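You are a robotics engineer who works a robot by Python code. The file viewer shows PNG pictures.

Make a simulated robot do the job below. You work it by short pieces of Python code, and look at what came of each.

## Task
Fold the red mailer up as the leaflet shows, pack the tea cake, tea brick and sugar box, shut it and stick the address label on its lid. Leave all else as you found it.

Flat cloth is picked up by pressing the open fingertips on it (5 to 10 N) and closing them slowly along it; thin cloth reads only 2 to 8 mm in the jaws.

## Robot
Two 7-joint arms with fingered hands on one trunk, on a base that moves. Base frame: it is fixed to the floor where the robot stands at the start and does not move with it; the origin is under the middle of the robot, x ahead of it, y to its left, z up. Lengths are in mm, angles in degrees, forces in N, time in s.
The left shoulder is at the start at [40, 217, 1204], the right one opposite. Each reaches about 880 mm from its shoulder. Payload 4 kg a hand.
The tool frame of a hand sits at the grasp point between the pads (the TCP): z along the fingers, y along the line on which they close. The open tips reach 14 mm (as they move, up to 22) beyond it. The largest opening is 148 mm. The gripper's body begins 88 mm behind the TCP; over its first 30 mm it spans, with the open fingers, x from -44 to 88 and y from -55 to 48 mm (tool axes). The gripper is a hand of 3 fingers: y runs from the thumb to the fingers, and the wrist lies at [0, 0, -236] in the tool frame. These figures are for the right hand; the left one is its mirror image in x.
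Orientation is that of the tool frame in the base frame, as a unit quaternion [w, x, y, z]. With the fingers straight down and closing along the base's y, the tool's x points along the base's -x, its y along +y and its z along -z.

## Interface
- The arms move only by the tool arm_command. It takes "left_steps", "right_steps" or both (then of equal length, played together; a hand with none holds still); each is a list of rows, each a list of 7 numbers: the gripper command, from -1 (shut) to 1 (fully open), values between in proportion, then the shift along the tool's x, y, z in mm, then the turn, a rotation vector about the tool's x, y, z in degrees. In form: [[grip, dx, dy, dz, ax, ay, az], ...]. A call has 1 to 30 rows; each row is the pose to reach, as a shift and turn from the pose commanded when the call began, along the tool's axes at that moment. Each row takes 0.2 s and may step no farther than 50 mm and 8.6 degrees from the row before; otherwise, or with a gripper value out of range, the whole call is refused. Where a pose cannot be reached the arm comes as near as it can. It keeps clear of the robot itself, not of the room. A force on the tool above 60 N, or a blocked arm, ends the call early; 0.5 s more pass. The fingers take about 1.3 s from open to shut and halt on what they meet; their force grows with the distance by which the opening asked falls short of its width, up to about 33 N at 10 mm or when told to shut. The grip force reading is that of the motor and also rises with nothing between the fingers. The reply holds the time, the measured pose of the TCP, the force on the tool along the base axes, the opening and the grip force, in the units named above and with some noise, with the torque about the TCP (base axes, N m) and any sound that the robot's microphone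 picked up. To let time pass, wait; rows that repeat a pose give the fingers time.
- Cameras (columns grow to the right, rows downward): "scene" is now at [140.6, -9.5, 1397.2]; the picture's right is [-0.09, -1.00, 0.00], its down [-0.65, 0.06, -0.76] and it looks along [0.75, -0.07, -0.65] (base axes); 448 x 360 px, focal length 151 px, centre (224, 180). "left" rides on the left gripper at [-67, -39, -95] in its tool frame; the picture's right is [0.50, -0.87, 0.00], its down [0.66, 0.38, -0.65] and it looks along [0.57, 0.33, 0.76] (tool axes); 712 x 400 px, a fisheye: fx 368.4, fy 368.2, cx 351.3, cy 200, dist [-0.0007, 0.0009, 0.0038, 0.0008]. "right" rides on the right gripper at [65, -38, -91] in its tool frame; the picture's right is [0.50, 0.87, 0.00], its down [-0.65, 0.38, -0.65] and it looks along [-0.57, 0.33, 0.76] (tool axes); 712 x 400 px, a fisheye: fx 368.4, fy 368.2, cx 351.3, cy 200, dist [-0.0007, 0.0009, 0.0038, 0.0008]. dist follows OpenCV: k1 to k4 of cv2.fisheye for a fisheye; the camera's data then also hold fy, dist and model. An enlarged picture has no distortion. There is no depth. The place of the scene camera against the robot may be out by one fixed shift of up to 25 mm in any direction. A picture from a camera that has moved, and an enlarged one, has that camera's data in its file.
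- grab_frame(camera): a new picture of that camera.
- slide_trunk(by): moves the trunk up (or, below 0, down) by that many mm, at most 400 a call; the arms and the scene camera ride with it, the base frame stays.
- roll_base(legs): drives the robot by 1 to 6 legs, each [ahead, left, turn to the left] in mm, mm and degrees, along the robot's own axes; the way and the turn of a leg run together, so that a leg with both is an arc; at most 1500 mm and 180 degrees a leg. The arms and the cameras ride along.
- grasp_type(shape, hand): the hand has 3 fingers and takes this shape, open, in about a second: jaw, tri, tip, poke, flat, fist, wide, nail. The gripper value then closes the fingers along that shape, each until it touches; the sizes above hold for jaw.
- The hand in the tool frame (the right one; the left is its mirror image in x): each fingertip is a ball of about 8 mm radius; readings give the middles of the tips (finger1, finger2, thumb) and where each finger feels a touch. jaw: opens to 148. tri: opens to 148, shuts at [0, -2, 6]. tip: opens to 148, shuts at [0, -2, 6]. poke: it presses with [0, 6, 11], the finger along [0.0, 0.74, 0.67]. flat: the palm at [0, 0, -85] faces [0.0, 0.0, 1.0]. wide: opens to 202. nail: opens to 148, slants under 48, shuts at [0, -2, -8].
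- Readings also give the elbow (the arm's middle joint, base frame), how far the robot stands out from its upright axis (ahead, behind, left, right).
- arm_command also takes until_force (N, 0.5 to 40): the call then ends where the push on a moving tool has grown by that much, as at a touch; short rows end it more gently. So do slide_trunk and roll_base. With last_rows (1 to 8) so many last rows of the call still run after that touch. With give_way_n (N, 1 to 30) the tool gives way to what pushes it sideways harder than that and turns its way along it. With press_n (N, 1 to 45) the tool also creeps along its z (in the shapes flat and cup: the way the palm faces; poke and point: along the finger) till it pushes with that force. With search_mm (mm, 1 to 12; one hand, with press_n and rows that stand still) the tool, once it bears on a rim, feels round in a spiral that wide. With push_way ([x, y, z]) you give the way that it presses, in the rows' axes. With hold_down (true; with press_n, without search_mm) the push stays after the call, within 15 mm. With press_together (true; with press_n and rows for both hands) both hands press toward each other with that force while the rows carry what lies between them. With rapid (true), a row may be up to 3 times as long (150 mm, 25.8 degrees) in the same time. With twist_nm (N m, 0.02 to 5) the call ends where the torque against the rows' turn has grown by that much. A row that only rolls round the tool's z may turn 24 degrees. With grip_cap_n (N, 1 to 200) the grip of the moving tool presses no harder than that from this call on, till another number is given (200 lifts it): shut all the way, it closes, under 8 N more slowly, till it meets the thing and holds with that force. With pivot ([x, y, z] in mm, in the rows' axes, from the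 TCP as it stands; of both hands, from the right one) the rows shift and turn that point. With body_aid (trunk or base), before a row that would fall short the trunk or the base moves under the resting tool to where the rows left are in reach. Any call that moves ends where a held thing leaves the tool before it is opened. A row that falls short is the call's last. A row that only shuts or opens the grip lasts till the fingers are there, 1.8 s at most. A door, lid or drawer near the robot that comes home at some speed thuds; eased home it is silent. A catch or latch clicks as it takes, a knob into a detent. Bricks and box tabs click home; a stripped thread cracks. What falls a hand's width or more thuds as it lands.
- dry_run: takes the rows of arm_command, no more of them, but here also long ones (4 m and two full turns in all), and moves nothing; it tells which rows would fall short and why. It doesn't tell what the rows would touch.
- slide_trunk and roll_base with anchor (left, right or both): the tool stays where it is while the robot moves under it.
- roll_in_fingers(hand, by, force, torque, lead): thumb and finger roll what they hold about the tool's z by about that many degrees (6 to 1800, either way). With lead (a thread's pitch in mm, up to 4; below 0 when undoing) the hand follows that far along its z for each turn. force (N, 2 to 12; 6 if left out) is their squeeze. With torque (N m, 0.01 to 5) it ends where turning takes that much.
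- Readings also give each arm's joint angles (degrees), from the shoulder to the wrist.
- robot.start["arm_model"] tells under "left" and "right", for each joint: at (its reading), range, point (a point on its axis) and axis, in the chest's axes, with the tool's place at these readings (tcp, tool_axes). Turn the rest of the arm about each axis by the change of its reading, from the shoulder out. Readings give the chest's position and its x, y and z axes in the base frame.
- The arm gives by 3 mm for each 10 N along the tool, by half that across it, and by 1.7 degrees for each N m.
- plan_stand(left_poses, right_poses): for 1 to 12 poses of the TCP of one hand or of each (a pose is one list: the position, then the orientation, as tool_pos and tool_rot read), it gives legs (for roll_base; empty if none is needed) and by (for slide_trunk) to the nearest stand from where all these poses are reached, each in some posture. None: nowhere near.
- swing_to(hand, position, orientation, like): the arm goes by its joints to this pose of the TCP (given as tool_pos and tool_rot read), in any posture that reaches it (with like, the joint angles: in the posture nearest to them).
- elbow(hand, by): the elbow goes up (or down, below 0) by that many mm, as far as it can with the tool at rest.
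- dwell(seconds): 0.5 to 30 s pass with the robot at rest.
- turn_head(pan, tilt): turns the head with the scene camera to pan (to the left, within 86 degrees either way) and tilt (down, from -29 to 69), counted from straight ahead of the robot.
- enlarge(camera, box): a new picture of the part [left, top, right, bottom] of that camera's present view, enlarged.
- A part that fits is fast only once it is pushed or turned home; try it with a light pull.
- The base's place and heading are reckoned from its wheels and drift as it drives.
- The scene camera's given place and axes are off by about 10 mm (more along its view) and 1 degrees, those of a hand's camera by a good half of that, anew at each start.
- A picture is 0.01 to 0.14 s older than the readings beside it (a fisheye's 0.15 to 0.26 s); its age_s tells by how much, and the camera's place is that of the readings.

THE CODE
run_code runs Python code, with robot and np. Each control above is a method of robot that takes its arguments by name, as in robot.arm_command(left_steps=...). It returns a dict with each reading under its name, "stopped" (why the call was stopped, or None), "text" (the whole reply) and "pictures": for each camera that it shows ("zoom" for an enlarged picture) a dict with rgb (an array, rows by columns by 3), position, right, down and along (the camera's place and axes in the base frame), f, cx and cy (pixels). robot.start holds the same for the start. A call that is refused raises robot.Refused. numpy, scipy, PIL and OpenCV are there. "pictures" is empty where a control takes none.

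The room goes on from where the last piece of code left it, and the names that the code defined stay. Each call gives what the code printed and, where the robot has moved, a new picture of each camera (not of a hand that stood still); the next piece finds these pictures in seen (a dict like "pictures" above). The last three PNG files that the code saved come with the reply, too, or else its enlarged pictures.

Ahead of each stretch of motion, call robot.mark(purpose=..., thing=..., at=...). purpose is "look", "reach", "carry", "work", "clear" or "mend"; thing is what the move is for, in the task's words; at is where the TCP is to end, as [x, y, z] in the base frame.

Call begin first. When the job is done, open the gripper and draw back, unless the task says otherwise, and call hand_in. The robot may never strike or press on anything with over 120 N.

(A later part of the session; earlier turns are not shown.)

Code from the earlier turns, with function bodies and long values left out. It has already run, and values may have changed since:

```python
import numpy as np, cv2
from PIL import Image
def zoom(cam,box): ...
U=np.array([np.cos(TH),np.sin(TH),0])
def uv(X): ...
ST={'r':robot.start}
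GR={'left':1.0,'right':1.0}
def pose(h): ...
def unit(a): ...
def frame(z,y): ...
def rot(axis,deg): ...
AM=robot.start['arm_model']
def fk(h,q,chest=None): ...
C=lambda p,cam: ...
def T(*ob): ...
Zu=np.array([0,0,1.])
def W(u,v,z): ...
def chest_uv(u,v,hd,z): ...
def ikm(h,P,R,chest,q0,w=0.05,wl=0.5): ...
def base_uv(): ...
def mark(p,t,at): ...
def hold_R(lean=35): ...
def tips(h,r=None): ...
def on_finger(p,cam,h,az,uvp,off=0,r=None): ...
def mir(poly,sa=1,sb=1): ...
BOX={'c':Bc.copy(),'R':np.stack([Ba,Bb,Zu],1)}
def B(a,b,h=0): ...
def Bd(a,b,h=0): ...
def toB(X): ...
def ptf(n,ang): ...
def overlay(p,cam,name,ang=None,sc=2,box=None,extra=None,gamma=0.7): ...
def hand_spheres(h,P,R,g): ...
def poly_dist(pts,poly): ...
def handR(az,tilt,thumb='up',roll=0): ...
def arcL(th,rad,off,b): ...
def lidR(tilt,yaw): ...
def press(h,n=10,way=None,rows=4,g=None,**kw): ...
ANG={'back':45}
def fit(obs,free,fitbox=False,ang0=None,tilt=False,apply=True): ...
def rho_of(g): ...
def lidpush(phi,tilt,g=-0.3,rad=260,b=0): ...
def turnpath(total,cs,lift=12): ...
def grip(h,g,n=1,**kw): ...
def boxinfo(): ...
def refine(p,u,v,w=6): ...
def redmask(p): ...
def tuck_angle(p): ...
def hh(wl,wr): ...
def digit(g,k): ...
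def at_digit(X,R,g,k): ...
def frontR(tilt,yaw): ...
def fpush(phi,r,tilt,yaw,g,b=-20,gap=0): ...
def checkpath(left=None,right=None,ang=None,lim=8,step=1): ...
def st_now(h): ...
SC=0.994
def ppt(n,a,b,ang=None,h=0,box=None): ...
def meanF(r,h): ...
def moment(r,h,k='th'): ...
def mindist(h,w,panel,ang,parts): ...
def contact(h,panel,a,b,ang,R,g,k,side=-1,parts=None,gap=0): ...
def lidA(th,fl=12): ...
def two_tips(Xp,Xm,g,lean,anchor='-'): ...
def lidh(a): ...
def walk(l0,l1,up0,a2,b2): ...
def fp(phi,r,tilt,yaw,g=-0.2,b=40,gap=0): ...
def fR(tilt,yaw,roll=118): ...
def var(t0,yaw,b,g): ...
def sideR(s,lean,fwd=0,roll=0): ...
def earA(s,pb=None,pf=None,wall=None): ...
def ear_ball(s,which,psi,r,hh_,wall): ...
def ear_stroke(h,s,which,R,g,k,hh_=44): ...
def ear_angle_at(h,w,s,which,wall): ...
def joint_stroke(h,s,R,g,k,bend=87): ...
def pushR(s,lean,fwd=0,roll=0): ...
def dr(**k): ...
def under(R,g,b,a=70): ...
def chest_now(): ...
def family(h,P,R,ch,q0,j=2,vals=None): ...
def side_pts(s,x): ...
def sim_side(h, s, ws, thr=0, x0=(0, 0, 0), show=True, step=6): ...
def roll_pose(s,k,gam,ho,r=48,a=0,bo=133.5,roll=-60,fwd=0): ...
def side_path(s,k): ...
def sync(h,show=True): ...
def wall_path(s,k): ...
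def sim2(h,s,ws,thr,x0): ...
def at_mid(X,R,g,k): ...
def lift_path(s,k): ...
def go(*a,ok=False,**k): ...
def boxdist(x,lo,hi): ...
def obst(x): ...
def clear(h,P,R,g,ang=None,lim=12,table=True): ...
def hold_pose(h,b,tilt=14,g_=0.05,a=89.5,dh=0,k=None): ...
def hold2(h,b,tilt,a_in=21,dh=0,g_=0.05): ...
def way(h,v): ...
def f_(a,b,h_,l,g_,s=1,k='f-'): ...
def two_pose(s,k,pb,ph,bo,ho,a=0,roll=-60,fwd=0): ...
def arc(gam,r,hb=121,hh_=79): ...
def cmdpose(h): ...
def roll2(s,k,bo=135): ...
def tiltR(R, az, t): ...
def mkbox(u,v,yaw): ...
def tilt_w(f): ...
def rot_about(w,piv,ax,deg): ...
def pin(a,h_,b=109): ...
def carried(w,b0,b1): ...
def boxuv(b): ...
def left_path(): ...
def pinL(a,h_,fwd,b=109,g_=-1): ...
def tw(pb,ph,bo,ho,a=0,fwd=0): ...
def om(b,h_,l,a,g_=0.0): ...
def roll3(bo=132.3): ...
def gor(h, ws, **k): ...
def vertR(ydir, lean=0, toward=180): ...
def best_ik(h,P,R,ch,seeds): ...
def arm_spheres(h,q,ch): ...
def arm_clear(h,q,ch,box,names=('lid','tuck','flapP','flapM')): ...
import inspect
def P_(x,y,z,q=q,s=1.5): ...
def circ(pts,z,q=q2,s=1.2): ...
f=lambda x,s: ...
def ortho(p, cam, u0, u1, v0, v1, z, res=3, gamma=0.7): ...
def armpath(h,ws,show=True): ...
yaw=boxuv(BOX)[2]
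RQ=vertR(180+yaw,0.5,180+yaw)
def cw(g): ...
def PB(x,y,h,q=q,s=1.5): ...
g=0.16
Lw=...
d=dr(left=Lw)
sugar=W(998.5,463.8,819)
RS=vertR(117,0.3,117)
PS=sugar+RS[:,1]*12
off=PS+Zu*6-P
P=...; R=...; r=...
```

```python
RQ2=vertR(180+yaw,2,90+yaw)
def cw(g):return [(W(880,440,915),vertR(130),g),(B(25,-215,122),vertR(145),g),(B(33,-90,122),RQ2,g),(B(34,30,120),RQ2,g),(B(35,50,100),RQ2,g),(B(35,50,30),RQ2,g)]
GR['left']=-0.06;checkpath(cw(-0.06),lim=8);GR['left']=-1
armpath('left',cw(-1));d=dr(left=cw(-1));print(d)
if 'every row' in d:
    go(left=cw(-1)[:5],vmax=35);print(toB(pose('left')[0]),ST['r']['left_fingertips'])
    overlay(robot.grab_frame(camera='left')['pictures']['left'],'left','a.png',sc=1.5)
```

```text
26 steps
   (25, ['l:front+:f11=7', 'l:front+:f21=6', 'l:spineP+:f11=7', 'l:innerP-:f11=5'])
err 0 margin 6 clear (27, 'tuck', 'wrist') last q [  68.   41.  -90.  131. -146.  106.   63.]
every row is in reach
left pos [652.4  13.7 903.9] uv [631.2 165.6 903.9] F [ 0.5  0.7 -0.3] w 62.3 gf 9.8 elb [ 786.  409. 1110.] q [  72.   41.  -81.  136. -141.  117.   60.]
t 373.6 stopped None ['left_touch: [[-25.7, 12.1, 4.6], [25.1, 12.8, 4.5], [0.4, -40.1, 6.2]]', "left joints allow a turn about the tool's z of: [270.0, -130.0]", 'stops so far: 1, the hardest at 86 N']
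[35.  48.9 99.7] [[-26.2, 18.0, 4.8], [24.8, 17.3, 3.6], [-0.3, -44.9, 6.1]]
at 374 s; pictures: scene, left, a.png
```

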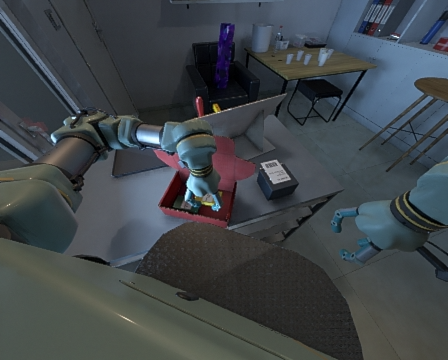

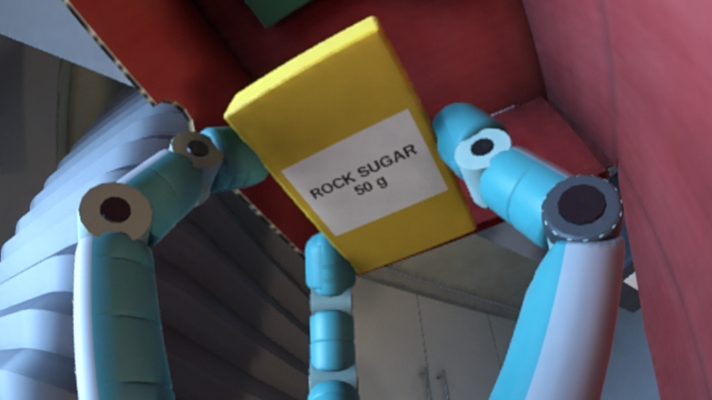

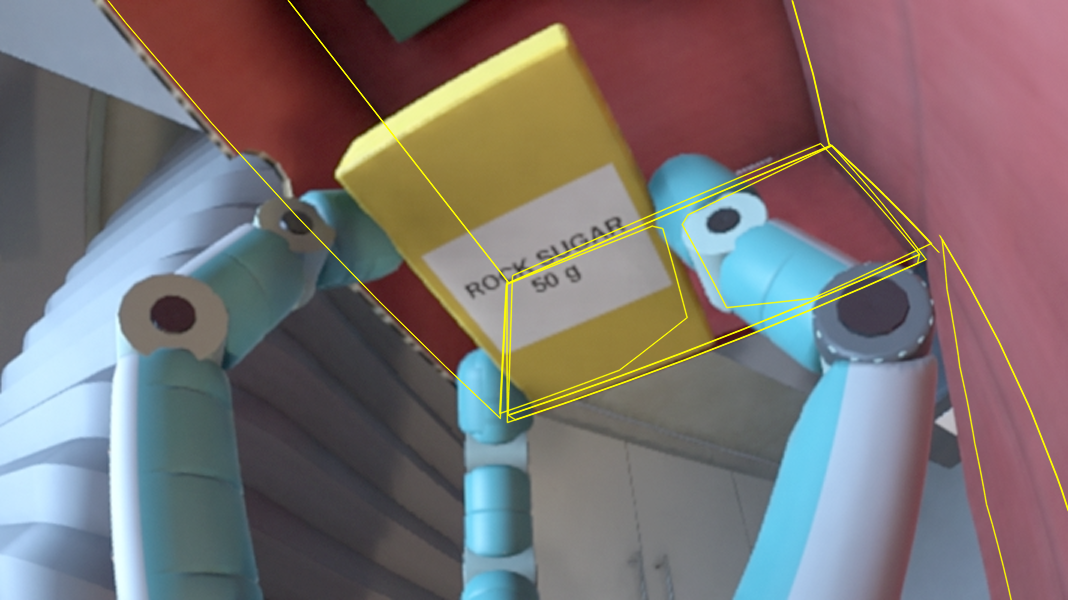

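```python
q=C(seen['left'],'left')
be=PB(398,42,14,q);print('brick end',be,PB(466,1,14,q),'right inner top',PB(740,333,78,q),PB(800,303,78,q))
bb=max(49,be[1]+2.4+42+3);print(bb)
go(left=[(B(35,bb,75),RQ2,-1),(B(35,bb,28),RQ2,-1)],vmax=20)
print(toB(pose('left')[0]),ST['r']['left_fingertips'])
r=go(left=[(B(35,bb,10),RQ2,-1)],vmax=4,until_force=1.8)
print(toB(pose('left')[0]),[toB(t).round(1) for t in tips('left')],r.get('left_touch'))
```

```text
brick end [49.9  3.4 14. ] [24.2  3.4 14. ] right inner top [ -9.2 116.3  78. ] [-30.4 113.7  78. ]
50.8
left pos [651.9  12.7 832.7] uv [630.9 164.5 832.7] F [-0.6 -1.  -0.6] w 62.3 gf 10.2 elb [ 772.  415. 1071.] q [  64.   41.  -86.  132. -150.  111.   60.]
t 375.0 stopped None ['left_touch: [[-26.2, 12.0, 5.2], [25.1, 12.1, 5.4], [0.0, -40.4, 6.0]]', "left joints allow a turn about the tool's z of: [280.0, -130.0]", 'stops so far: 1, the hardest at 86 N']
[34.7 49.9 28.5] [[-26.2, 18.0, 4.8], [24.8, 17.3, 3.6], [-0.3, -44.9, 6.1]]
left pos [652.1  12.5 819.7] uv [631.2 164.4 819.7] F [-0.9 -0.4  0.9] w 62.2 gf 10.1 elb [ 771.  419. 1062.] q [  63.   41.  -87.  131. -151.  109.   60.]
t 376.6 stopped stopped in row 5 (left hand): the force on the tool changed by as much as was asked; the commanded pose now lies on the row's line, as far along as the tool got ['left_touch: [[-26.9, 11.7, 5.6], [25.3, 12.1, 5.2], [0.3, -40.3, 5.9]]', "left joints allow a turn about the tool's z of: [280.0, -130.0]", 'stops so far: 1, the hardest at 86 N', "stopped in row 5 (left hand): the force on the tool changed by as much as was asked; the commanded pose now lies on the row's line, as far along as the tool got"]
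[34.4 50.  15.5] [array([52.6, 23.6, 10.4]), array([52.5, 75.4, 11.4]), array([-10.5,  49.7,   9.6])] [[-26.9, 11.7, 5.6], [25.3, 12.1, 5.2], [0.3, -40.3, 5.9]]
at 377 s; pictures: scene, left
```

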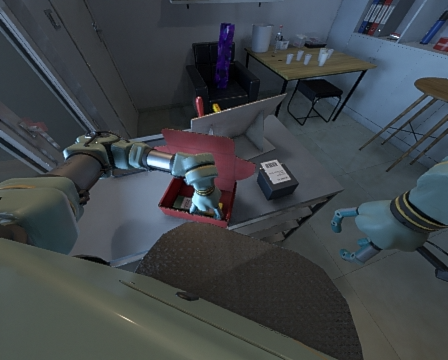

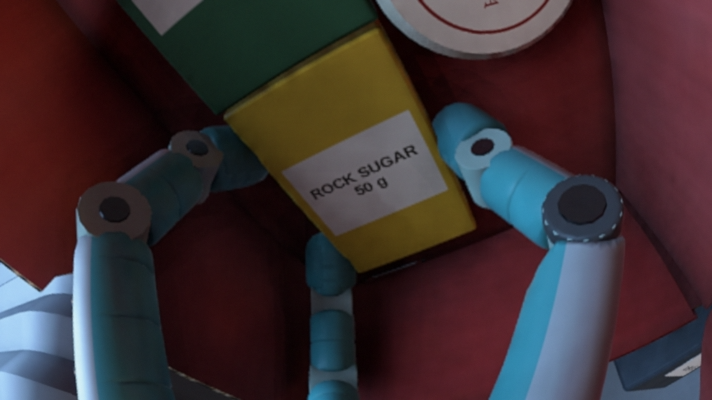

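```python
sync('left');P,R=cmdpose('left');g=0.08
Lw=[(P+Bd(-1,-2,25),R,g),(B(32,42,108),RQ2,g),(B(32,10,122),RQ2,g)]
d=dr(left=Lw);print(d)
if 'every row' in d:
    mark('clear','sugar box',Lw[-1][0]);r=go(left=[(P+Zu*1+Bd(0,-1,0),R,g)],hold=2,ok=True);print(r['left_fingertips'],r.get('left_touch'))
    r=go(left=Lw,vmax=30)
    zs=zoom('scene',[145,115,275,240]);overlay(zs,'scene','c.png',sc=2)
```

```text
sync left [-0.  0.  0.]
every row is in reach
left pos [652.8  13.3 821.5] uv [631.7 165.3 821.5] F [-0.2  0.2  0. ] w 80.7 gf 0.1 elb [ 769.  419. 1060.] q [  63.   41.  -87.  131. -151.  109.   60.]
t 377.8 stopped None ['left_mean force: [0.22, 0.16, 0.09]', 'right_mean force: [0.08, 0.3, -0.04]', "left joints allow a turn about the tool's z of: [280.0, -130.0]", 'stops so far: 1, the hardest at 86 N']
[[-39.9, 24.2, 6.4], [40.1, 24.2, 6.4], [0.2, -50.0, 6.5]] None
left pos [683.9  40.7 926.3] uv [655.5 199.2 926.3] F [ 1.4  0.2 -0.7] w 80.0 gf 0.1 elb [ 786.  453. 1131.] q [  75.   49.  -78.  138. -136.  117.   55.]
t 379.6 stopped None ["left joints allow a turn about the tool's z of: [250.0, -140.0]", 'stops so far: 1, the hardest at 86 N']
at 380 s; pictures: scene, left, c.png
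```

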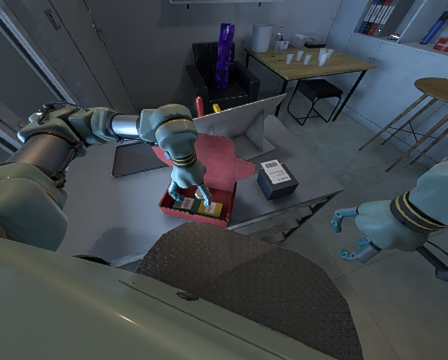

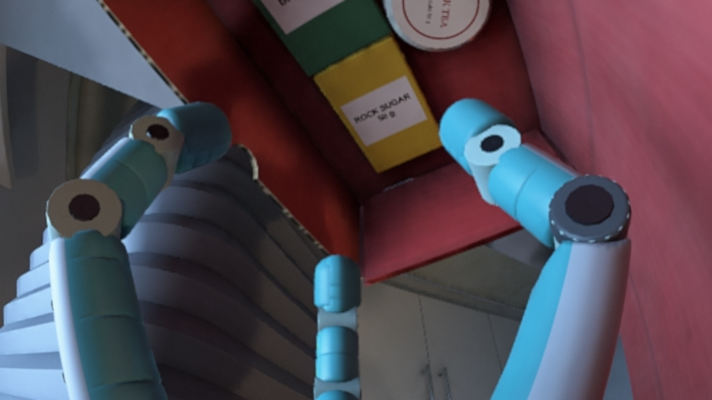

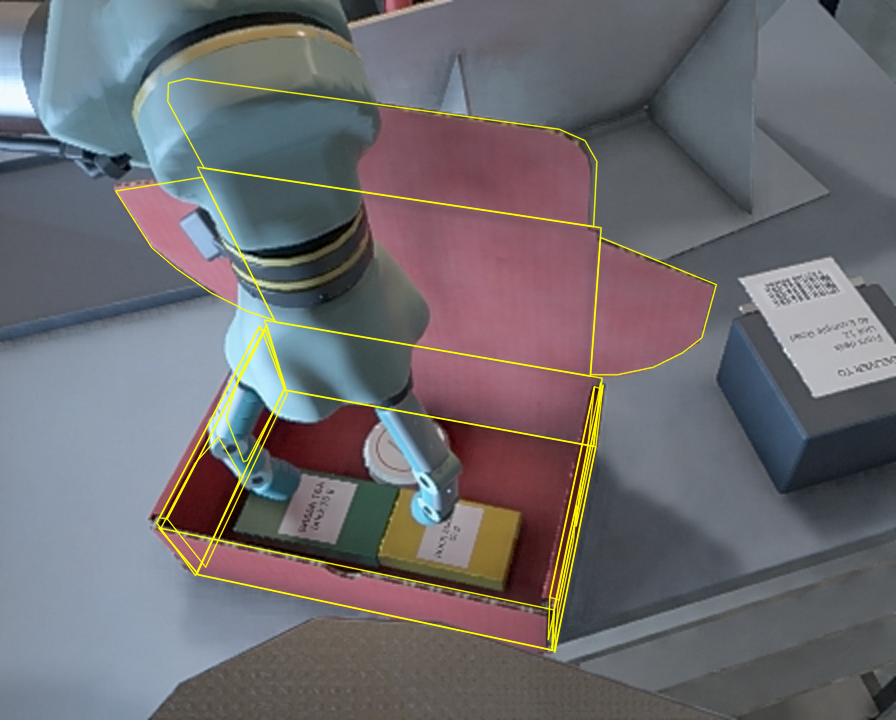

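```python
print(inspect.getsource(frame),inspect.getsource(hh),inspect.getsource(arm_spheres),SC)
def pax(n,ang,box=None):
    box=box or BOX;R,t=ptf(n,ang);return box['R']@R
def pinchR(z,n,al):return frame(z,n)@rot([0,0,1],al+1e-9)
def pin_off(g,al):
    # offset of the card's mid-plane from the TCP along n, for opening g
    rho=max(8,rho_of(g));single_inner=(round(al/60)%2==1)
    return (rho/4)*(1 if single_inner else -1)
def tuckpose(sd,ang,tilt,al,g,back=0,d=42,bb=89,box=None):
    A=pax('tuck',ang,box);dd,b_,n=-A[:,0],A[:,1]*sd,A[:,2];t=np.radians(tilt);z=-b_*np.cos(t)-dd*np.sin(t)
    X=ppt('tuck',-310-d,sd*bb,ang,-0.8,box);return (X-z*(6+back)-n*pin_off(g,al),pinchR(z,n,al),g)
def flappose(sd,ang,gam,al,g,back=0,s=108,d=44,box=None):
    nm='flapP' if sd>0 else 'flapM';A=pax(nm,ang,box);s_,dd,n=-A[:,0],A[:,1]*sd,A[:,2];t=np.radians(gam);z=-s_*np.cos(t)-dd*np.sin(t)
    X=ppt(nm,-155-s,sd*(113+d),ang,-0.8,box);return (X-z*(6+back)-n*pin_off(g,al),pinchR(z,n,al),g)
def A_(**k):a=dict(ANG);a.update(k);return a
for h,sd,al in (('left',-1,60),('right',1,-60)):
    for tilt in (20,30,40):
        for ph in (0,90,130,140,150):
            a=A_(tuck=ph);w=tuckpose(sd,a,tilt,al,-1);print(h,'tuck tilt',tilt,ph,[c for c in clear(h,*w,a,8) if not c.startswith('tuck')])
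    for gam in (35,45,55):
        for ph,l in ((0,11),(50,11),(102,11),(102,30),(100,45),(95,52)):
            a=A_(tuck=72,flapP=ph,flapM=ph,lid=l);w=flappose(sd,a,gam,al,-1);print(h,'flap gam',gam,ph,l,[c for c in clear(h,*w,a,10) if not c.startswith('flap')])
```

```text
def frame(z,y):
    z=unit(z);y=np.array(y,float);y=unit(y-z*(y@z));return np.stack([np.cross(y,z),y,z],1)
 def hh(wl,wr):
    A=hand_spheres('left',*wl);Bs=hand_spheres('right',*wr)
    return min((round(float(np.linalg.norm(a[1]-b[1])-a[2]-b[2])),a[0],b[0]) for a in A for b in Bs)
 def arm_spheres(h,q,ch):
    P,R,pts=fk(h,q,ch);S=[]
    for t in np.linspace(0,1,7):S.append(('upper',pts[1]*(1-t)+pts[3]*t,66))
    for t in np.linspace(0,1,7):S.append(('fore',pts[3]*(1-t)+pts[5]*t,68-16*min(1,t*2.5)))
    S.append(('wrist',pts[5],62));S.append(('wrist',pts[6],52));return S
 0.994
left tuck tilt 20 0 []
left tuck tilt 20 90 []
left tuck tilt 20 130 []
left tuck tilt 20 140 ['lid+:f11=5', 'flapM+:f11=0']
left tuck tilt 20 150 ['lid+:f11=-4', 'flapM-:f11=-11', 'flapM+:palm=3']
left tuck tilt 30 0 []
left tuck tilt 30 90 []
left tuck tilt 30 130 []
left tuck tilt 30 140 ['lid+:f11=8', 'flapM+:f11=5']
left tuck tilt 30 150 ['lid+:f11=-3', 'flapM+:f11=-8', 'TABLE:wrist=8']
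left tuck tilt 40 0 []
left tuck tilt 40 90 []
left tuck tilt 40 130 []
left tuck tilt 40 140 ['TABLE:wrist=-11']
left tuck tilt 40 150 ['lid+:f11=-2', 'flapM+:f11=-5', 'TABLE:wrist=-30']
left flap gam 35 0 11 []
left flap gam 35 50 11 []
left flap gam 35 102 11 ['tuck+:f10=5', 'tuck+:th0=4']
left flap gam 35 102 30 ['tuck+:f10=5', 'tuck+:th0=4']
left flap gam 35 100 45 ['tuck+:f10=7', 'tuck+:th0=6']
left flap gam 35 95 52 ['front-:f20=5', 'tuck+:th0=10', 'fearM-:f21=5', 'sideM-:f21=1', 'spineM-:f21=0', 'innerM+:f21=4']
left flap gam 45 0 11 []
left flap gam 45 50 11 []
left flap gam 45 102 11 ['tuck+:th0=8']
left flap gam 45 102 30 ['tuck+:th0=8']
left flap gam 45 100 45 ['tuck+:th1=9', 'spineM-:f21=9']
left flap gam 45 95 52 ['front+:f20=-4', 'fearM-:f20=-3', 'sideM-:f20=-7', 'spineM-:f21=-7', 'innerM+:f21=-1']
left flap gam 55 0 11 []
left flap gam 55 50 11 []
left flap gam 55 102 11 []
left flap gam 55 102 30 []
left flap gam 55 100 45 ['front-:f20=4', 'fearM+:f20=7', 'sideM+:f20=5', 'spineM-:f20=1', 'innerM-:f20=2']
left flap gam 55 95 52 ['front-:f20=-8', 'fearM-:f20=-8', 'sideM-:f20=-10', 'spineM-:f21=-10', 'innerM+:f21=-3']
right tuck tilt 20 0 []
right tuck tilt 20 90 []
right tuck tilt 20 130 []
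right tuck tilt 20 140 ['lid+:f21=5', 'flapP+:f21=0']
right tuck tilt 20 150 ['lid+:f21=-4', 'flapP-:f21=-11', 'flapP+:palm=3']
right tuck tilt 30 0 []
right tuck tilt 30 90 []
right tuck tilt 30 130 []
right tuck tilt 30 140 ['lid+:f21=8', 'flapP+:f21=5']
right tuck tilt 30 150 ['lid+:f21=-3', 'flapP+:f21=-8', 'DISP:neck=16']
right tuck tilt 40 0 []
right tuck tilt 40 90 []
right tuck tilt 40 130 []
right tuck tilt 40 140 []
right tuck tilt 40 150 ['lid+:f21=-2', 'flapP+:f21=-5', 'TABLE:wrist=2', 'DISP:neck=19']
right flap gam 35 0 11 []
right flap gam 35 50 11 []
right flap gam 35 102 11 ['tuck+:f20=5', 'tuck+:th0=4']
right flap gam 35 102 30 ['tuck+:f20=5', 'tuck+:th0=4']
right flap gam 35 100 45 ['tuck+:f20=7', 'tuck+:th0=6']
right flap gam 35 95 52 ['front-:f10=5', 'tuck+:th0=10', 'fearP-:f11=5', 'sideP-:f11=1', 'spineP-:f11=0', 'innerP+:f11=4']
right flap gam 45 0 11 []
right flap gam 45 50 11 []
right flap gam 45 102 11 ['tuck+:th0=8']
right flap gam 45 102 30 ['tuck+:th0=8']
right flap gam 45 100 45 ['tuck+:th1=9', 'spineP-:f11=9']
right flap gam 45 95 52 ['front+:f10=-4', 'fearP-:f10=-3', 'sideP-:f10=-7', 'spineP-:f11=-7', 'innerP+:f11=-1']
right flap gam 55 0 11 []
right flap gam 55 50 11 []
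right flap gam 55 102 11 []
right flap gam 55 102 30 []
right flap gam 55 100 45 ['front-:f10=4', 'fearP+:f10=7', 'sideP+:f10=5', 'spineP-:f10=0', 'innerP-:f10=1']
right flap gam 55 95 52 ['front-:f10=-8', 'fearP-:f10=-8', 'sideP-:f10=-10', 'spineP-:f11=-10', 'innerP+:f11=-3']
at 380 s; pictures: none, as the robot has not moved
```

```python
def seq_tuck(sd,al,tilt=25,box=None):return [tuckpose(sd,A_(tuck=p),tilt,al,-1,box=box)[:2] for p in (0,35,70,105,140)]
def seq_flap(sd,al,gam=47,box=None):return [flappose(sd,A_(tuck=72,flapP=p,flapM=p,lid=l),gam,al,-1,box=box)[:2] for p,l in ((0,11),(25,11),(50,11),(75,11),(102,11),(102,28),(100,44))]
def evalseq(h,seq,ch,q0,show=False):
    lo,hi=np.array(AM[h]['range']).T;q=q0;E=0;M=99;ev=-1e9;ez=1e9;qs=[];j6=0
    for P,R in seq:
        q,e,ea=ikm(h,P,R,ch,q);pts=fk(h,q,ch)[2];E=max(E,e+ea);M=min(M,np.minimum(q-lo,hi-q).min());ev=max(ev,uv(pts[3])[1]);ez=min(ez,pts[3][2]);qs.append(q);j6=max(j6,abs(q[5]))
        if show:print('    ',q.round(),round(e+ea,1),'elb',uv(pts[3]).round(),'wr',uv(pts[5]).round())
    return round(E,1),round(M),round(ev),round(ez),round(j6),qs
qL=np.array(ST['r']['left_joint angles']);qR=np.array(ST['r']['right_joint angles']);print(qL,qR,base_uv())
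import time;t0=time.time()
for st in [(264,250,-36,1195),(200,200,-10,1195),(200,250,-20,1195),(150,250,-15,1195),(150,300,-25,1195),(200,300,-30,1195),(120,200,-5,1195)]:
    ch=chest_uv(*st);print(st)
    for h,sd,al,q0 in (('left',-1,60,qL),('right',1,-60,qR)):
        print('  ',h,'tuck',evalseq(h,seq_tuck(sd,al),ch,q0)[:5],'flap',evalseq(h,seq_flap(sd,al),ch,q0)[:5])
print(time.time()-t0)
```

```text
[  74.8   48.8  -78.5  137.8 -135.9  116.9   54.9] [  91.3   57.2  -88.1  144.6 -124.5  111.8  129.4] (np.float64(263.94953592180684), np.float64(249.92319317474872), -36.1)
(264, 250, -36, 1195)
   left tuck (np.float64(68.3), 2, 632, 869, 97) flap (np.float64(109.7), 2, 717, 1163, 148)
   right tuck (np.float64(0.1), 12, -193, 934, 58) flap (np.float64(78.4), 2, 16, 1060, 118)
(200, 200, -10, 1195)
   left tuck (np.float64(78.0), 2, 577, 902, 123) flap (np.float64(27.5), 2, 621, 832, 121)
   right tuck (np.float64(0.5), 2, -117, 858, 70) flap (np.float64(48.2), 2, 73, 1112, 135)
(200, 250, -20, 1195)
   left tuck (np.float64(70.9), 2, 612, 896, 113) flap (np.float64(99.0), 2, 670, 1007, 111)
   right tuck (np.float64(0.1), 6, -195, 922, 53) flap (np.float64(51.4), 2, 66, 1079, 125)
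(150, 250, -15, 1195)
   left tuck (np.float64(77.4), 2, 579, 915, 129) flap (np.float64(31.7), 2, 623, 842, 124)
   right tuck (np.float64(0.1), 9, -194, 930, 55) flap (np.float64(38.3), 2, 91, 1079, 123)
(150, 300, -25, 1195)
   left tuck (np.float64(70.6), 2, 616, 908, 116) flap (np.float64(86.4), 2, 662, 1008, 114)
   right tuck (np.float64(0.1), 18, -158, 984, 67) flap (np.float64(43.0), 2, 88, 1059, 112)
(200, 300, -30, 1195)
   left tuck (np.float64(65.0), 2, 640, 891, 105) flap (np.float64(97.3), 2, 709, 1068, 121)
   right tuck (np.float64(0.1), 18, -167, 978, 66) flap (np.float64(53.7), 2, 66, 1056, 114)
(120, 200, -5, 1195)
   left tuck (np.float64(89.8), 2, 529, 934, 128) flap (np.float64(40.7), 2, 604, 836, 112)
   right tuck (np.float64(0.1), 2, -190, 892, 52) flap (np.float64(28.5), 2, 99, 1104, 129)
27.206811904907227
at 380 s; pictures: none, as the robot has not moved
```

```python
for h in ('left',):
    for k in ('at','point','axis'):print(k,np.round(np.array(AM[h][k]),2).tolist())
print(np.array(AM['right']['range']).tolist())
for st in [(150,250,-15,1195),(150,300,-25,1195)]:
    ch=chest_uv(*st);print(st)
    for h,sd,al,q0 in (('left',-1,60,qL),('right',1,-60,qR)):
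        print(h,'flap');evalseq(h,seq_flap(sd,al),ch,q0,True)
    print('right tuck');evalseq('right',seq_tuck(1,-60),ch,qR,True)
```

```text
at [86.39, 55.04, -75.65, 129.13, -128.11, 124.53, -59.24]
point [[35.0, 146.0, 1.0], [35.0, 216.2, 1.0], [97.7, 306.0, -2.6], [268.2, 498.8, -5.1], [320.4, 423.1, 13.6], [370.5, 244.0, 47.0], [370.9, 244.1, -8.0]]
axis [[0.0, -1.0, -0.0], [0.06, -0.0, 1.0], [-0.57, -0.82, 0.03], [0.15, -0.14, -0.98], [-0.27, 0.95, -0.18], [0.44, 0.74, 0.5], [-0.01, -0.0, 1.0]]
[[-66.0, 170.0], [-23.0, 147.0], [-147.0, 147.0], [2.0, 144.0], [-164.0, 164.0], [-164.0, 164.0], [-172.0, 172.0]]
(150, 250, -15, 1195)
left flap
     [  84.   20.  -71.   12. -106.  124. -126.] 6.4 elb [ 608.  454. 1171.] wr [ 887.  453. 1153.]
     [  62.   40.  -43.   68. -107.   95.  -65.] 0.0 elb [ 560.  591. 1079.] wr [ 809.  481. 1141.]
     [  44.   43.  -27.   97. -126.   82.  -21.] 0.0 elb [ 511.  623. 1017.] wr [ 715.  469. 1132.]
     [  39.   42.  -30.  116. -156.   83.   21.] 0.0 elb [495. 622. 994.] wr [ 634.  419. 1127.]
     [ 114.   35. -133.  121. -162.   66.  121.] 11.8 elb [ 576.  557. 1305.] wr [ 598.  325. 1150.]
     [   6.  -12.   18.  124. -162.   66.  -21.] 31.7 elb [290. 369. 842.] wr [532. 409. 976.]
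     [  -0.  -17.   16.  124. -162.   53.  -21.] 0.0 elb [246. 344. 845.] wr [501. 386. 952.]
right flap
     [  73.   45.  -73.  100. -102.   61.  -17.] 0.1 elb [ 329. -269. 1124.] wr [ 568. -125. 1151.]
     [  62.   45.  -64.  120. -145.   69.   31.] 0.0 elb [ 314. -264. 1079.] wr [ 497.  -62. 1141.]
     [ 103.   34. -116.  127. -162.   69.   98.] 11.9 elb [ 387. -224. 1257.] wr [ 479.   19. 1154.]
     [ 124.   -5. -145.  126. -162.   78.  159.] 1.4 elb [ 447.   -3. 1378.] wr [ 464.  122. 1129.]
     [ 115.  -10. -132.  109. -144.   99.  150.] 0.0 elb [ 471.   26. 1331.] wr [ 510.  212. 1126.]
     [ 108.  -21. -139.  112. -162.  122.  157.] 1.3 elb [ 482.   91. 1280.] wr [ 459.  241. 1046.]
     [ 106.  -21. -139.  111. -162.  123.  159.] 38.3 elb [ 485.   90. 1267.] wr [ 455.  241. 1033.]
right tuck
     [ 67.  39. -58. 100. -97.  55. -16.] 0.1 elb [ 351. -244. 1094.] wr [ 576. -101. 1177.]
     [  58.   41.  -56.  118. -132.   46.  -14.] 0.0 elb [ 320. -249. 1054.] wr [ 507.  -61. 1142.]
     [  37.   36.  -46.  123. -155.   38.  -37.] 0.0 elb [ 276. -214.  965.] wr [ 468.  -39. 1068.]
     [  28.   34.  -47.  114. -151.    7.  -68.] 0.0 elb [ 244. -194.  930.] wr [472. -41. 982.]
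     [  37.   35.  -61.   93. -149.  -32.  -79.] 0.0 elb [ 277. -202.  953.] wr [519. -68. 914.]
(150, 300, -25, 1195)
left flap
     [  76.   38.  -61.   40. -103.  114. -103.] 0.1 elb [ 633.  537. 1139.] wr [ 899.  452. 1151.]
     [  55.   51.  -38.   79. -104.   87.  -53.] 0.0 elb [ 585.  634. 1073.] wr [ 809.  481. 1141.]
     [  37.   51.  -23.  105. -127.   76.   -9.] 0.0 elb [ 543.  662. 1024.] wr [ 715.  469. 1132.]
     [  35.   49.  -28.  123. -162.   83.   32.] 0.0 elb [ 538.  653. 1008.] wr [ 634.  419. 1127.]
     [ 121.   32. -145.  124. -162.   69.  135.] 13.1 elb [ 609.  520. 1343.] wr [ 596.  317. 1152.]
     [ 120.   26. -145.  127. -162.   79.  140.] 49.3 elb [ 610.  485. 1345.] wr [ 571.  298. 1142.]
     [ 115.   11. -145.  125. -162.  100.  151.] 86.4 elb [ 604.  383. 1326.] wr [ 524.  240. 1100.]
right flap
     [ 72.  33. -68.  84. -99.  71. -36.] 0.1 elb [ 302. -201. 1111.] wr [ 568. -125. 1151.]
     [  61.   35.  -59.  107. -135.   70.   12.] 0.0 elb [ 270. -203. 1059.] wr [ 497.  -62. 1141.]
     [  91.   33. -102.  119. -162.   65.   82.] 4.2 elb [ 312. -207. 1194.] wr [ 466.   20. 1139.]
     [ 124.   -7. -145.  120. -162.   66.  157.] 3.5 elb [ 401.    9. 1378.] wr [ 468.  125. 1132.]
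     [ 116.  -12. -132.  106. -145.   91.  148.] 0.0 elb [ 430.   40. 1332.] wr [ 510.  212. 1126.]
     [ 110.  -21. -138.  110. -162.  110.  157.] 7.1 elb [ 446.   88. 1293.] wr [ 465.  239. 1059.]
     [ 108.  -21. -139.  110. -162.  112.  158.] 43.0 elb [ 449.   86. 1281.] wr [ 459.  240. 1048.]
right tuck
     [ 68.  26. -54.  85. -95.  67. -35.] 0.1 elb [ 323. -175. 1084.] wr [ 576. -101. 1177.]
     [  58.   32.  -53.  105. -115.   49.  -38.] 0.0 elb [ 279. -188. 1042.] wr [ 507.  -61. 1142.]
     [  47.   33.  -54.  112. -131.   28.  -52.] 0.0 elb [ 239. -180.  992.] wr [ 468.  -39. 1068.]
     [  46.   34.  -67.  103. -142.   -7.  -59.] 0.0 elb [ 229. -179.  985.] wr [472. -41. 982.]
     [  49.   29.  -74.   80. -146.  -44.  -68.] 0.0 elb [ 263. -158.  984.] wr [519. -68. 914.]
at 380 s; pictures: none, as the robot has not moved
```

```python
def flapR(sd,ph,l,gam,al):return flappose(sd,A_(flapP=ph,flapM=ph,lid=l),gam,al,-1)[1]
def seq_flap2(sd,al,gam,hmax=60):
    out=[flappose(sd,A_(flapP=p,flapM=p,lid=11),gam,al,-1)[:2] for p in (5,30,hmax)];nm='flapP' if sd>0 else 'flapM'
    for p,l,lh in ((102,11,11),(100,48,11)):
        out.append((ppt(nm,-255,sd*159,A_(flapP=p,flapM=p,lid=l),0),flapR(sd,hmax,lh,gam,al)))
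    return out
def f5(x):return tuple(float(v) for v in x[:5])
t0=time.time()
for st in [(264,250,-36,1195),(200,250,-25,1195),(170,290,-28,1195),(170,230,-18,1195),(200,290,-30,1280),(170,250,-20,1280)]:
    ch=chest_uv(*st);print(st,'Rtuck',f5(evalseq('right',seq_tuck(1,-60),ch,qR)))
    for gam in (50,70):
        print('   gam',gam,'L',f5(evalseq('left',seq_flap2(-1,60,gam),ch,qL)),'R',f5(evalseq('right',seq_flap2(1,-60,gam),ch,qR)))
print(time.time()-t0)
```

```text
(264, 250, -36, 1195) Rtuck (0.1, 12.0, -193.0, 934.0, 58.0)
   gam 50 L (17.7, 2.0, 703.0, 1173.0, 74.0) R (30.4, 2.0, -1.0, 1051.0, 79.0)
   gam 70 L (0.0, 3.0, 605.0, 841.0, 111.0) R (29.2, 2.0, 242.0, 860.0, 64.0)
(200, 250, -25, 1195) Rtuck (0.1, 10.0, -194.0, 930.0, 56.0)
   gam 50 L (0.1, 12.0, 693.0, 996.0, 104.0) R (24.1, 2.0, 46.0, 1062.0, 75.0)
   gam 70 L (0.1, 19.0, 656.0, 882.0, 115.0) R (31.9, 2.0, 195.0, 855.0, 62.0)
(170, 290, -28, 1195) Rtuck (0.1, 18.0, -166.0, 976.0, 66.0)
   gam 50 L (0.1, 15.0, 690.0, 975.0, 105.0) R (25.1, 2.0, 43.0, 1044.0, 69.0)
   gam 70 L (0.1, 22.0, 650.0, 866.0, 117.0) R (28.1, 2.0, 213.0, 857.0, 63.0)
(170, 230, -18, 1195) Rtuck (0.1, 3.0, -195.0, 914.0, 52.0)
   gam 50 L (0.1, 22.0, 642.0, 952.0, 115.0) R (20.1, 2.0, 59.0, 1076.0, 76.0)
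   gam 70 L (5.7, 10.0, 607.0, 886.0, 135.0) R (34.7, 2.0, 162.0, 854.0, 62.0)
(200, 290, -30, 1280) Rtuck (0.1, 19.0, -139.0, 1032.0, 61.0)
   gam 50 L (0.1, 10.0, 691.0, 1017.0, 93.0) R (37.1, 2.0, 37.0, 1069.0, 70.0)
   gam 70 L (0.1, 26.0, 655.0, 941.0, 108.0) R (13.3, 2.0, 232.0, 939.0, 57.0)
(170, 250, -20, 1280) Rtuck (0.1, 15.0, -171.0, 1004.0, 49.0)
   gam 50 L (0.1, 19.0, 626.0, 992.0, 108.0) R (33.5, 2.0, 30.0, 1082.0, 78.0)
   gam 70 L (12.8, 10.0, 696.0, 1093.0, 125.0) R (18.0, 2.0, 182.0, 939.0, 48.0)
25.602057933807373
at 380 s; pictures: none, as the robot has not moved
```

```python
for st in [(170,230,-18,1195),(170,250,-20,1280)]:
    ch=chest_uv(*st)
    for gam in (50,70):
        print(st,gam);evalseq('right',seq_flap2(1,-60,gam),ch,qR,True)
```

```text
(170, 230, -18, 1195) 50
     [  75.   44.  -80.  108. -107.   49.    1.] 0.1 elb [ 328. -295. 1130.] wr [ 547. -123. 1140.]
     [  64.   41.  -71.  126. -158.   70.   46.] 0.0 elb [ 327. -279. 1076.] wr [ 480.  -51. 1129.]
     [ 124.   -0. -140.  128. -162.   70.  146.] 17.5 elb [ 444.  -66. 1384.] wr [ 473.   84. 1150.]
     [ 126.  -12. -145.  124. -162.   67.  158.] 14.0 elb [ 454.    9. 1383.] wr [ 482.  119. 1128.]
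     [ 120.  -21. -145.  125. -162.   76.  162.] 20.1 elb [ 471.   59. 1344.] wr [ 448.  153. 1082.]
(170, 230, -18, 1195) 70
     [ 48.  43. -53. 104. -94.  45. -25.] 0.1 elb [ 281. -278. 1022.] wr [ 531. -161. 1067.]
     [  24.   28.  -29.  126. -157.   62.   12.] 0.1 elb [ 242. -187.  906.] wr [ 451.  -76. 1054.]
     [  -5.  -21.   -2.  127. -162.   55.  -33.] 32.9 elb [181. 137. 854.] wr [406.  18. 970.]
     [  -5.  -21.   -7.  122. -162.   47.  -31.] 34.7 elb [180. 140. 855.] wr [423.  47. 957.]
     [ -16.  -21.  -12.  122. -162.   38.  -31.] 26.2 elb [120. 162. 862.] wr [381.  80. 923.]
(170, 250, -20, 1280) 50
     [  65.   42.  -80.  100. -104.   44.  -11.] 0.1 elb [ 309. -266. 1165.] wr [ 547. -123. 1140.]
     [  46.   38.  -62.  118. -160.   63.   33.] 0.0 elb [ 278. -238. 1082.] wr [ 480.  -51. 1129.]
     [ 114.   -5. -145.  119. -162.   67.  146.] 28.7 elb [ 468.  -38. 1407.] wr [ 494.   99. 1166.]
     [ 112.  -11. -145.  114. -162.   69.  148.] 25.2 elb [ 479.   -2. 1391.] wr [ 501.  132. 1146.]
     [ 105.  -17. -145.  114. -162.   78.  148.] 33.5 elb [ 492.   30. 1345.] wr [ 471.  167. 1103.]
(170, 250, -20, 1280) 70
     [  79.   42. -115.   92. -152.  -23.   78.] 0.0 elb [ 322. -273. 1215.] wr [ 531. -161. 1067.]
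     [  33.   41.  -57.  114. -162.   29.   42.] 0.1 elb [ 220. -232. 1044.] wr [ 451.  -76. 1054.]
     [  -7.  -21.   -1.  118. -162.   48.  -35.] 16.1 elb [165. 161. 939.] wr [ 407.   39. 1007.]
     [  -7.  -21.   -6.  113. -162.   40.  -32.] 18.0 elb [166. 163. 940.] wr [423.  68. 993.]
     [ -16.  -21.  -10.  112. -162.   32.  -31.] 9.5 elb [118. 182. 946.] wr [385. 100. 959.]
at 380 s; pictures: none, as the robot has not moved
```

```python
def other_branch(h,P,R,ch,qb):
    res=[]
    for j5 in (-60,0,60,120):
        for j7 in (-120,0,120):
            q0=qb.copy();q0[4:]=[j5,-70,j7];q,e,ea=ikm(h,P,R,ch,q0)
            if e+ea<1 and q[5]<0:res.append(q)
    out=[]
    for q in res:
        if not any(np.abs(q[4:]-o[4:]).max()<40 for o in out):out.append(q)
    return out
qb=np.array([65,40,-70,100,0,0,0.])
for st in [(150,250,-18,1195)]:
    ch=chest_uv(*st)
    for h,sd,al in (('right',1,-60),('left',-1,60)):
        s=seq_flap(sd,al)
        for q in other_branch(h,*s[3],ch,qb):
            print(st,h,'mid',q.round());evalseq(h,s[3::-1],ch,q,True);print();evalseq(h,s[3:],ch,q,True)
```

```text
(150, 250, -18, 1195) right mid [  23.  -19.  -26.  124.   16. -125. -100.]
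     [  26.  -14.  -30.  124.   24. -131.  -89.] 0.0 elb [319.  73. 892.] wr [ 462.  120. 1127.]
     [  29.   -1.  -20.  128.   57. -129. -103.] 0.0 elb [320. -13. 893.] wr [ 459.   25. 1132.]
     [  35.    7.  -12.  117.   84. -125. -125.] 0.0 elb [330. -78. 917.] wr [ 497.  -62. 1141.]
     [  45.   10.  -10.   97.  107. -130. -146.] 0.0 elb [ 363. -110.  962.] wr [ 568. -125. 1151.]

     [  26.  -14.  -30.  124.   24. -131.  -89.] 0.0 elb [319.  73. 892.] wr [ 462.  120. 1127.]
     [  31.  -21.  -39.  107.    9. -141.  -56.] 0.0 elb [347. 114. 921.] wr [ 510.  212. 1126.]
     [  28.   -9.  -59.  109.   -2. -135.  -41.] 0.0 elb [317.  57. 889.] wr [ 457.  242. 1043.]
     [  27.   -2.  -74.  104.  -16. -129.  -28.] 0.0 elb [298.  14. 877.] wr [424. 252. 952.]
(150, 250, -18, 1195) right mid [  72.   18.  -85.  124.   71. -134.  -12.]
     [  72.   18.  -85.  124.   71. -134.  -12.] 0.0 elb [ 418. -153. 1092.] wr [ 463.  120. 1127.]
     [ 73.  34. -83. 128.  56. -91. -57.] 0.0 elb [ 356. -233. 1107.] wr [ 459.   25. 1132.]
     [  74.   43.  -80.  117.   71.  -59. -109.] 0.0 elb [ 312. -271. 1123.] wr [ 497.  -62. 1141.]
     [  66.   38.  -61.   97.  110.  -71. -162.] 0.0 elb [ 326. -250. 1088.] wr [ 568. -125. 1151.]

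     [  72.   18.  -85.  124.   71. -134.  -12.] 0.0 elb [ 418. -153. 1092.] wr [ 463.  120. 1127.]
     [  92.    0. -106.  107.  101. -140.   34.] 0.0 elb [ 475.  -54. 1204.] wr [ 510.  212. 1126.]
     [  97.  -14. -128.  109.  106. -146.   65.] 0.0 elb [ 484.   30. 1224.] wr [ 457.  242. 1043.]
     [  92.  -21. -140.  107.  114. -162.   89.] 14.4 elb [ 483.   70. 1187.] wr [429. 240. 972.]
(150, 250, -18, 1195) left mid [ 71.  62. -80. 118.  58. -53. -92.]
     [ 71.  62. -80. 118.  58. -53. -92.] 0.0 elb [ 529.  678. 1139.] wr [ 634.  419. 1127.]
     [  61.   60.  -61.   99.  105.  -53. -160.] 0.1 elb [ 525.  674. 1110.] wr [ 715.  469. 1132.]
     [  51.   28.   -4.   71.  120. -128. -170.] 0.1 elb [ 562.  520. 1015.] wr [ 809.  481. 1141.]
     [  65.   19.    2.   46.  129. -162. -170.] 22.3 elb [ 600.  458. 1080.] wr [ 868.  452. 1162.]

     [ 71.  62. -80. 118.  58. -53. -92.] 0.0 elb [ 529.  678. 1139.] wr [ 634.  419. 1127.]
     [ 69.  49. -78. 126.  55. -97. -42.] 0.0 elb [ 567.  610. 1108.] wr [ 579.  332. 1126.]
     [ 55.  53. -82. 133.  19. -91. -32.] 0.0 elb [ 531.  641. 1061.] wr [ 526.  362. 1043.]
     [ 46.  54. -90. 126. -18. -86. -17.] 0.0 elb [ 502.  654. 1029.] wr [501. 386. 952.]
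at 380 s; pictures: none, as the robot has not moved
```

```python
def seq_flap3(sd,al,gam,box=None,L=(11,11,11,11,25,38)):return [flappose(sd,A_(flapP=p,flapM=p,lid=l),gam,al,-1,s=108,d=46,box=box)[:2] for p,l in zip((0,35,70,102,102,100),L)]
for gam in (5,15,25):
    for ph,l in ((0,11),(50,11),(102,11),(100,42)):
        a=A_(flapP=ph,flapM=ph,lid=l);w=flappose(1,a,gam,-60,-1,d=46);print('gam',gam,ph,l,[c for c in clear('right',*w,a,12) if not c.startswith('flap')])
t0=time.time()
for st in [(264,250,-36,1195),(200,250,-20,1250),(170,290,-20,1250),(150,230,-5,1250),(150,300,-5,1250),(150,300,-5,1150)]:
    ch=chest_uv(*st);print(st)
    for gam in (10,):
        print('   gam',gam,'L',f5(evalseq('left',seq_flap3(-1,60,gam),ch,qL)),'R',f5(evalseq('right',seq_flap3(1,-60,gam),ch,qR)))
ch=chest_uv(170,290,-20,1250);evalseq('right',seq_flap3(1,-60,10),ch,qR,True);evalseq('left',seq_flap3(-1,60,10),ch,qL,True)
print(time.time()-t0)
```

```text
gam 5 0 11 []
gam 5 50 11 []
gam 5 102 11 []
gam 5 100 42 []
gam 15 0 11 []
gam 15 50 11 []
gam 15 102 11 []
gam 15 100 42 []
gam 25 0 11 []
gam 25 50 11 []
gam 25 102 11 []
gam 25 100 42 []
(264, 250, -36, 1195)
   gam 10 L (66.9, 2.0, 651.0, 1161.0, 120.0) R (0.0, 5.0, -35.0, 1210.0, 118.0)
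(200, 250, -20, 1250)
   gam 10 L (18.0, 2.0, 639.0, 1174.0, 110.0) R (0.0, 2.0, -21.0, 1235.0, 112.0)
(170, 290, -20, 1250)
   gam 10 L (13.7, 2.0, 613.0, 1173.0, 109.0) R (0.0, 2.0, -21.0, 1228.0, 110.0)
(150, 230, -5, 1250)
   gam 10 L (3.2, 2.0, 625.0, 1155.0, 106.0) R (0.0, 4.0, -20.0, 1237.0, 112.0)
(150, 300, -5, 1250)
   gam 10 L (3.2, 2.0, 606.0, 1167.0, 105.0) R (0.1, 2.0, 1.0, 1234.0, 111.0)
(150, 300, -5, 1150)
   gam 10 L (0.8, 3.0, 644.0, 1109.0, 116.0) R (0.0, 6.0, -49.0, 1191.0, 122.0)
     [  93.   26.  -99.   90. -115.   83.  -11.] 0.0 elb [ 404. -171. 1262.] wr [ 626.   -6. 1224.]
     [  89.   27.  -95.  101. -130.   90.   34.] 0.0 elb [ 402. -174. 1244.] wr [ 590.   32. 1218.]
     [  86.   22.  -92.  103. -142.  102.   71.] 0.0 elb [ 424. -147. 1228.] wr [ 581.   83. 1214.]
     [  87.   14.  -93.   97. -145.  110.  100.] 0.0 elb [ 450. -107. 1230.] wr [ 601.  128. 1214.]
     [  93.   11. -109.  111. -154.  104.  125.] 0.0 elb [ 460.  -89. 1262.] wr [ 535.  166. 1173.]
     [ 100.   -1. -129.  118. -162.  101.  151.] 0.0 elb [ 482.  -21. 1299.] wr [ 480.  194. 1120.]
     [  83.   35.  -83.   70. -119.   98.  -67.] 0.1 elb [ 638.  548. 1220.] wr [ 826.  341. 1224.]
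     [  77.   41.  -75.   87. -130.   98.  -22.] 0.0 elb [ 625.  588. 1193.] wr [ 775.  354. 1218.]
     [  72.   41.  -70.   98. -143.  104.   21.] 0.0 elb [ 620.  590. 1173.] wr [ 726.  335. 1214.]
     [  75.   37.  -75.  101. -149.  109.   58.] 0.0 elb [ 629.  564. 1181.] wr [ 698.  295. 1214.]
     [  74.   45.  -84.  118. -159.   94.   79.] 0.0 elb [ 613.  613. 1178.] wr [ 631.  334. 1173.]
     [  97.   45. -123.  124. -162.   67.  113.] 13.7 elb [ 621.  611. 1271.] wr [ 607.  363. 1143.]
10.467125415802002
at 380 s; pictures: none, as the robot has not moved
```

```python
def flapp(sd,ang,beta,gam,al,g,back=0,s=108,d=46,box=None):
    nm='flapP' if sd>0 else 'flapM';A=pax(nm,ang,box);n=A[:,2];L=pax('lid',ang,box);s_,b_,m=-L[:,0],L[:,1]*sd,L[:,2]
    z=-unit(s_+b_*np.tan(np.radians(beta))+m*np.tan(np.radians(gam)));R=pinchR(z,n,al);n2=unit(n-z*(n@z))
    X=ppt(nm,-155-s,sd*(113+d),ang,-0.8,box);return (X-z*(6+back)-n2*pin_off(g,al),R,g)
def seq_flap4(sd,al,beta,gam,box=None):return [flapp(sd,A_(flapP=p,flapM=p,lid=l),beta,gam,al,-1,box=box)[:2] for p,l in ((0,11),(50,11),(102,11),(102,30),(98,51))]
for beta,gam in ((10,0),(15,0),(20,-5),(20,0)):
    for ph,l in ((0,11),(50,11),(102,11),(98,51)):
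        a=A_(flapP=ph,flapM=ph,lid=l);w=flapp(1,a,beta,gam,-60,-1);print(beta,gam,ph,l,clear('right',*w,a,12))
t0=time.time()
for st in [(264,250,-36,1120),(200,250,-20,1120),(150,290,-20,1120),(150,230,-5,1120),(150,230,-15,1060)]:
    ch=chest_uv(*st);print(st)
    for beta,gam in ((15,0),):
        print('   ',beta,gam,'L',f5(evalseq('left',seq_flap4(-1,60,beta,gam),ch,qL)),'R',f5(evalseq('right',seq_flap4(1,-60,beta,gam),ch,qR)))
print(time.time()-t0)
```

```text
10 0 0 11 ['flapP-:f1tip=-6', 'flapP+:f2tip=-5', 'flapP-:thtip=-6']
10 0 50 11 ['flapP-:f1tip=-6', 'flapP+:f2tip=-5', 'flapP-:thtip=-6']
10 0 102 11 ['flapP-:f1tip=-6', 'flapP+:f2tip=-5', 'flapP-:thtip=-6']
10 0 98 51 ['flapP-:f1tip=-6', 'flapP+:f2tip=-5', 'flapP-:thtip=-6']
15 0 0 11 ['flapP-:f1tip=-6', 'flapP+:f2tip=-5', 'flapP-:thtip=-6']
15 0 50 11 ['flapP-:f1tip=-6', 'flapP+:f2tip=-5', 'flapP-:thtip=-6']
15 0 102 11 ['flapP-:f1tip=-6', 'flapP+:f2tip=-5', 'flapP-:thtip=-6']
15 0 98 51 ['flapP-:f1tip=-6', 'flapP+:f2tip=-5', 'flapP-:thtip=-6']
20 -5 0 11 ['flapP-:f1tip=-6', 'flapP+:f2tip=-5', 'flapP-:thtip=-6']
20 -5 50 11 ['flapP-:f1tip=-6', 'flapP+:f2tip=-5', 'flapP-:thtip=-6']
20 -5 102 11 ['tuck+:palm=9', 'flapP-:f1tip=-6', 'flapP+:f2tip=-5', 'flapP-:thtip=-6']
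20 -5 98 51 ['flapP-:f1tip=-6', 'flapP+:f2tip=-5', 'flapP-:thtip=-6']
20 0 0 11 ['flapP-:f1tip=-6', 'flapP+:f2tip=-5', 'flapP-:thtip=-6']
20 0 50 11 ['flapP-:f1tip=-6', 'flapP+:f2tip=-5', 'flapP-:thtip=-6']
20 0 102 11 ['flapP-:f1tip=-6', 'flapP+:f2tip=-5', 'flapP-:thtip=-6']
20 0 98 51 ['flapP-:f1tip=-6', 'flapP+:f2tip=-5', 'flapP-:thtip=-6']
(264, 250, -36, 1120)
    15 0 L (48.3, 2.0, 730.0, 1113.0, 114.0) R (4.1, 2.0, -33.0, 1140.0, 109.0)
(200, 250, -20, 1120)
    15 0 L (0.1, 5.0, 700.0, 1012.0, 124.0) R (1.9, 2.0, -37.0, 1143.0, 109.0)
(150, 290, -20, 1120)
    15 0 L (0.1, 14.0, 688.0, 984.0, 124.0) R (0.8, 2.0, -32.0, 1136.0, 107.0)
(150, 230, -5, 1120)
    15 0 L (0.4, 17.0, 633.0, 940.0, 130.0) R (0.3, 2.0, -39.0, 1146.0, 109.0)
(150, 230, -15, 1060)
    15 0 L (0.1, 19.0, 647.0, 925.0, 133.0) R (0.1, 3.0, -119.0, 1123.0, 112.0)
5.979664325714111
at 380 s; pictures: none, as the robot has not moved
```

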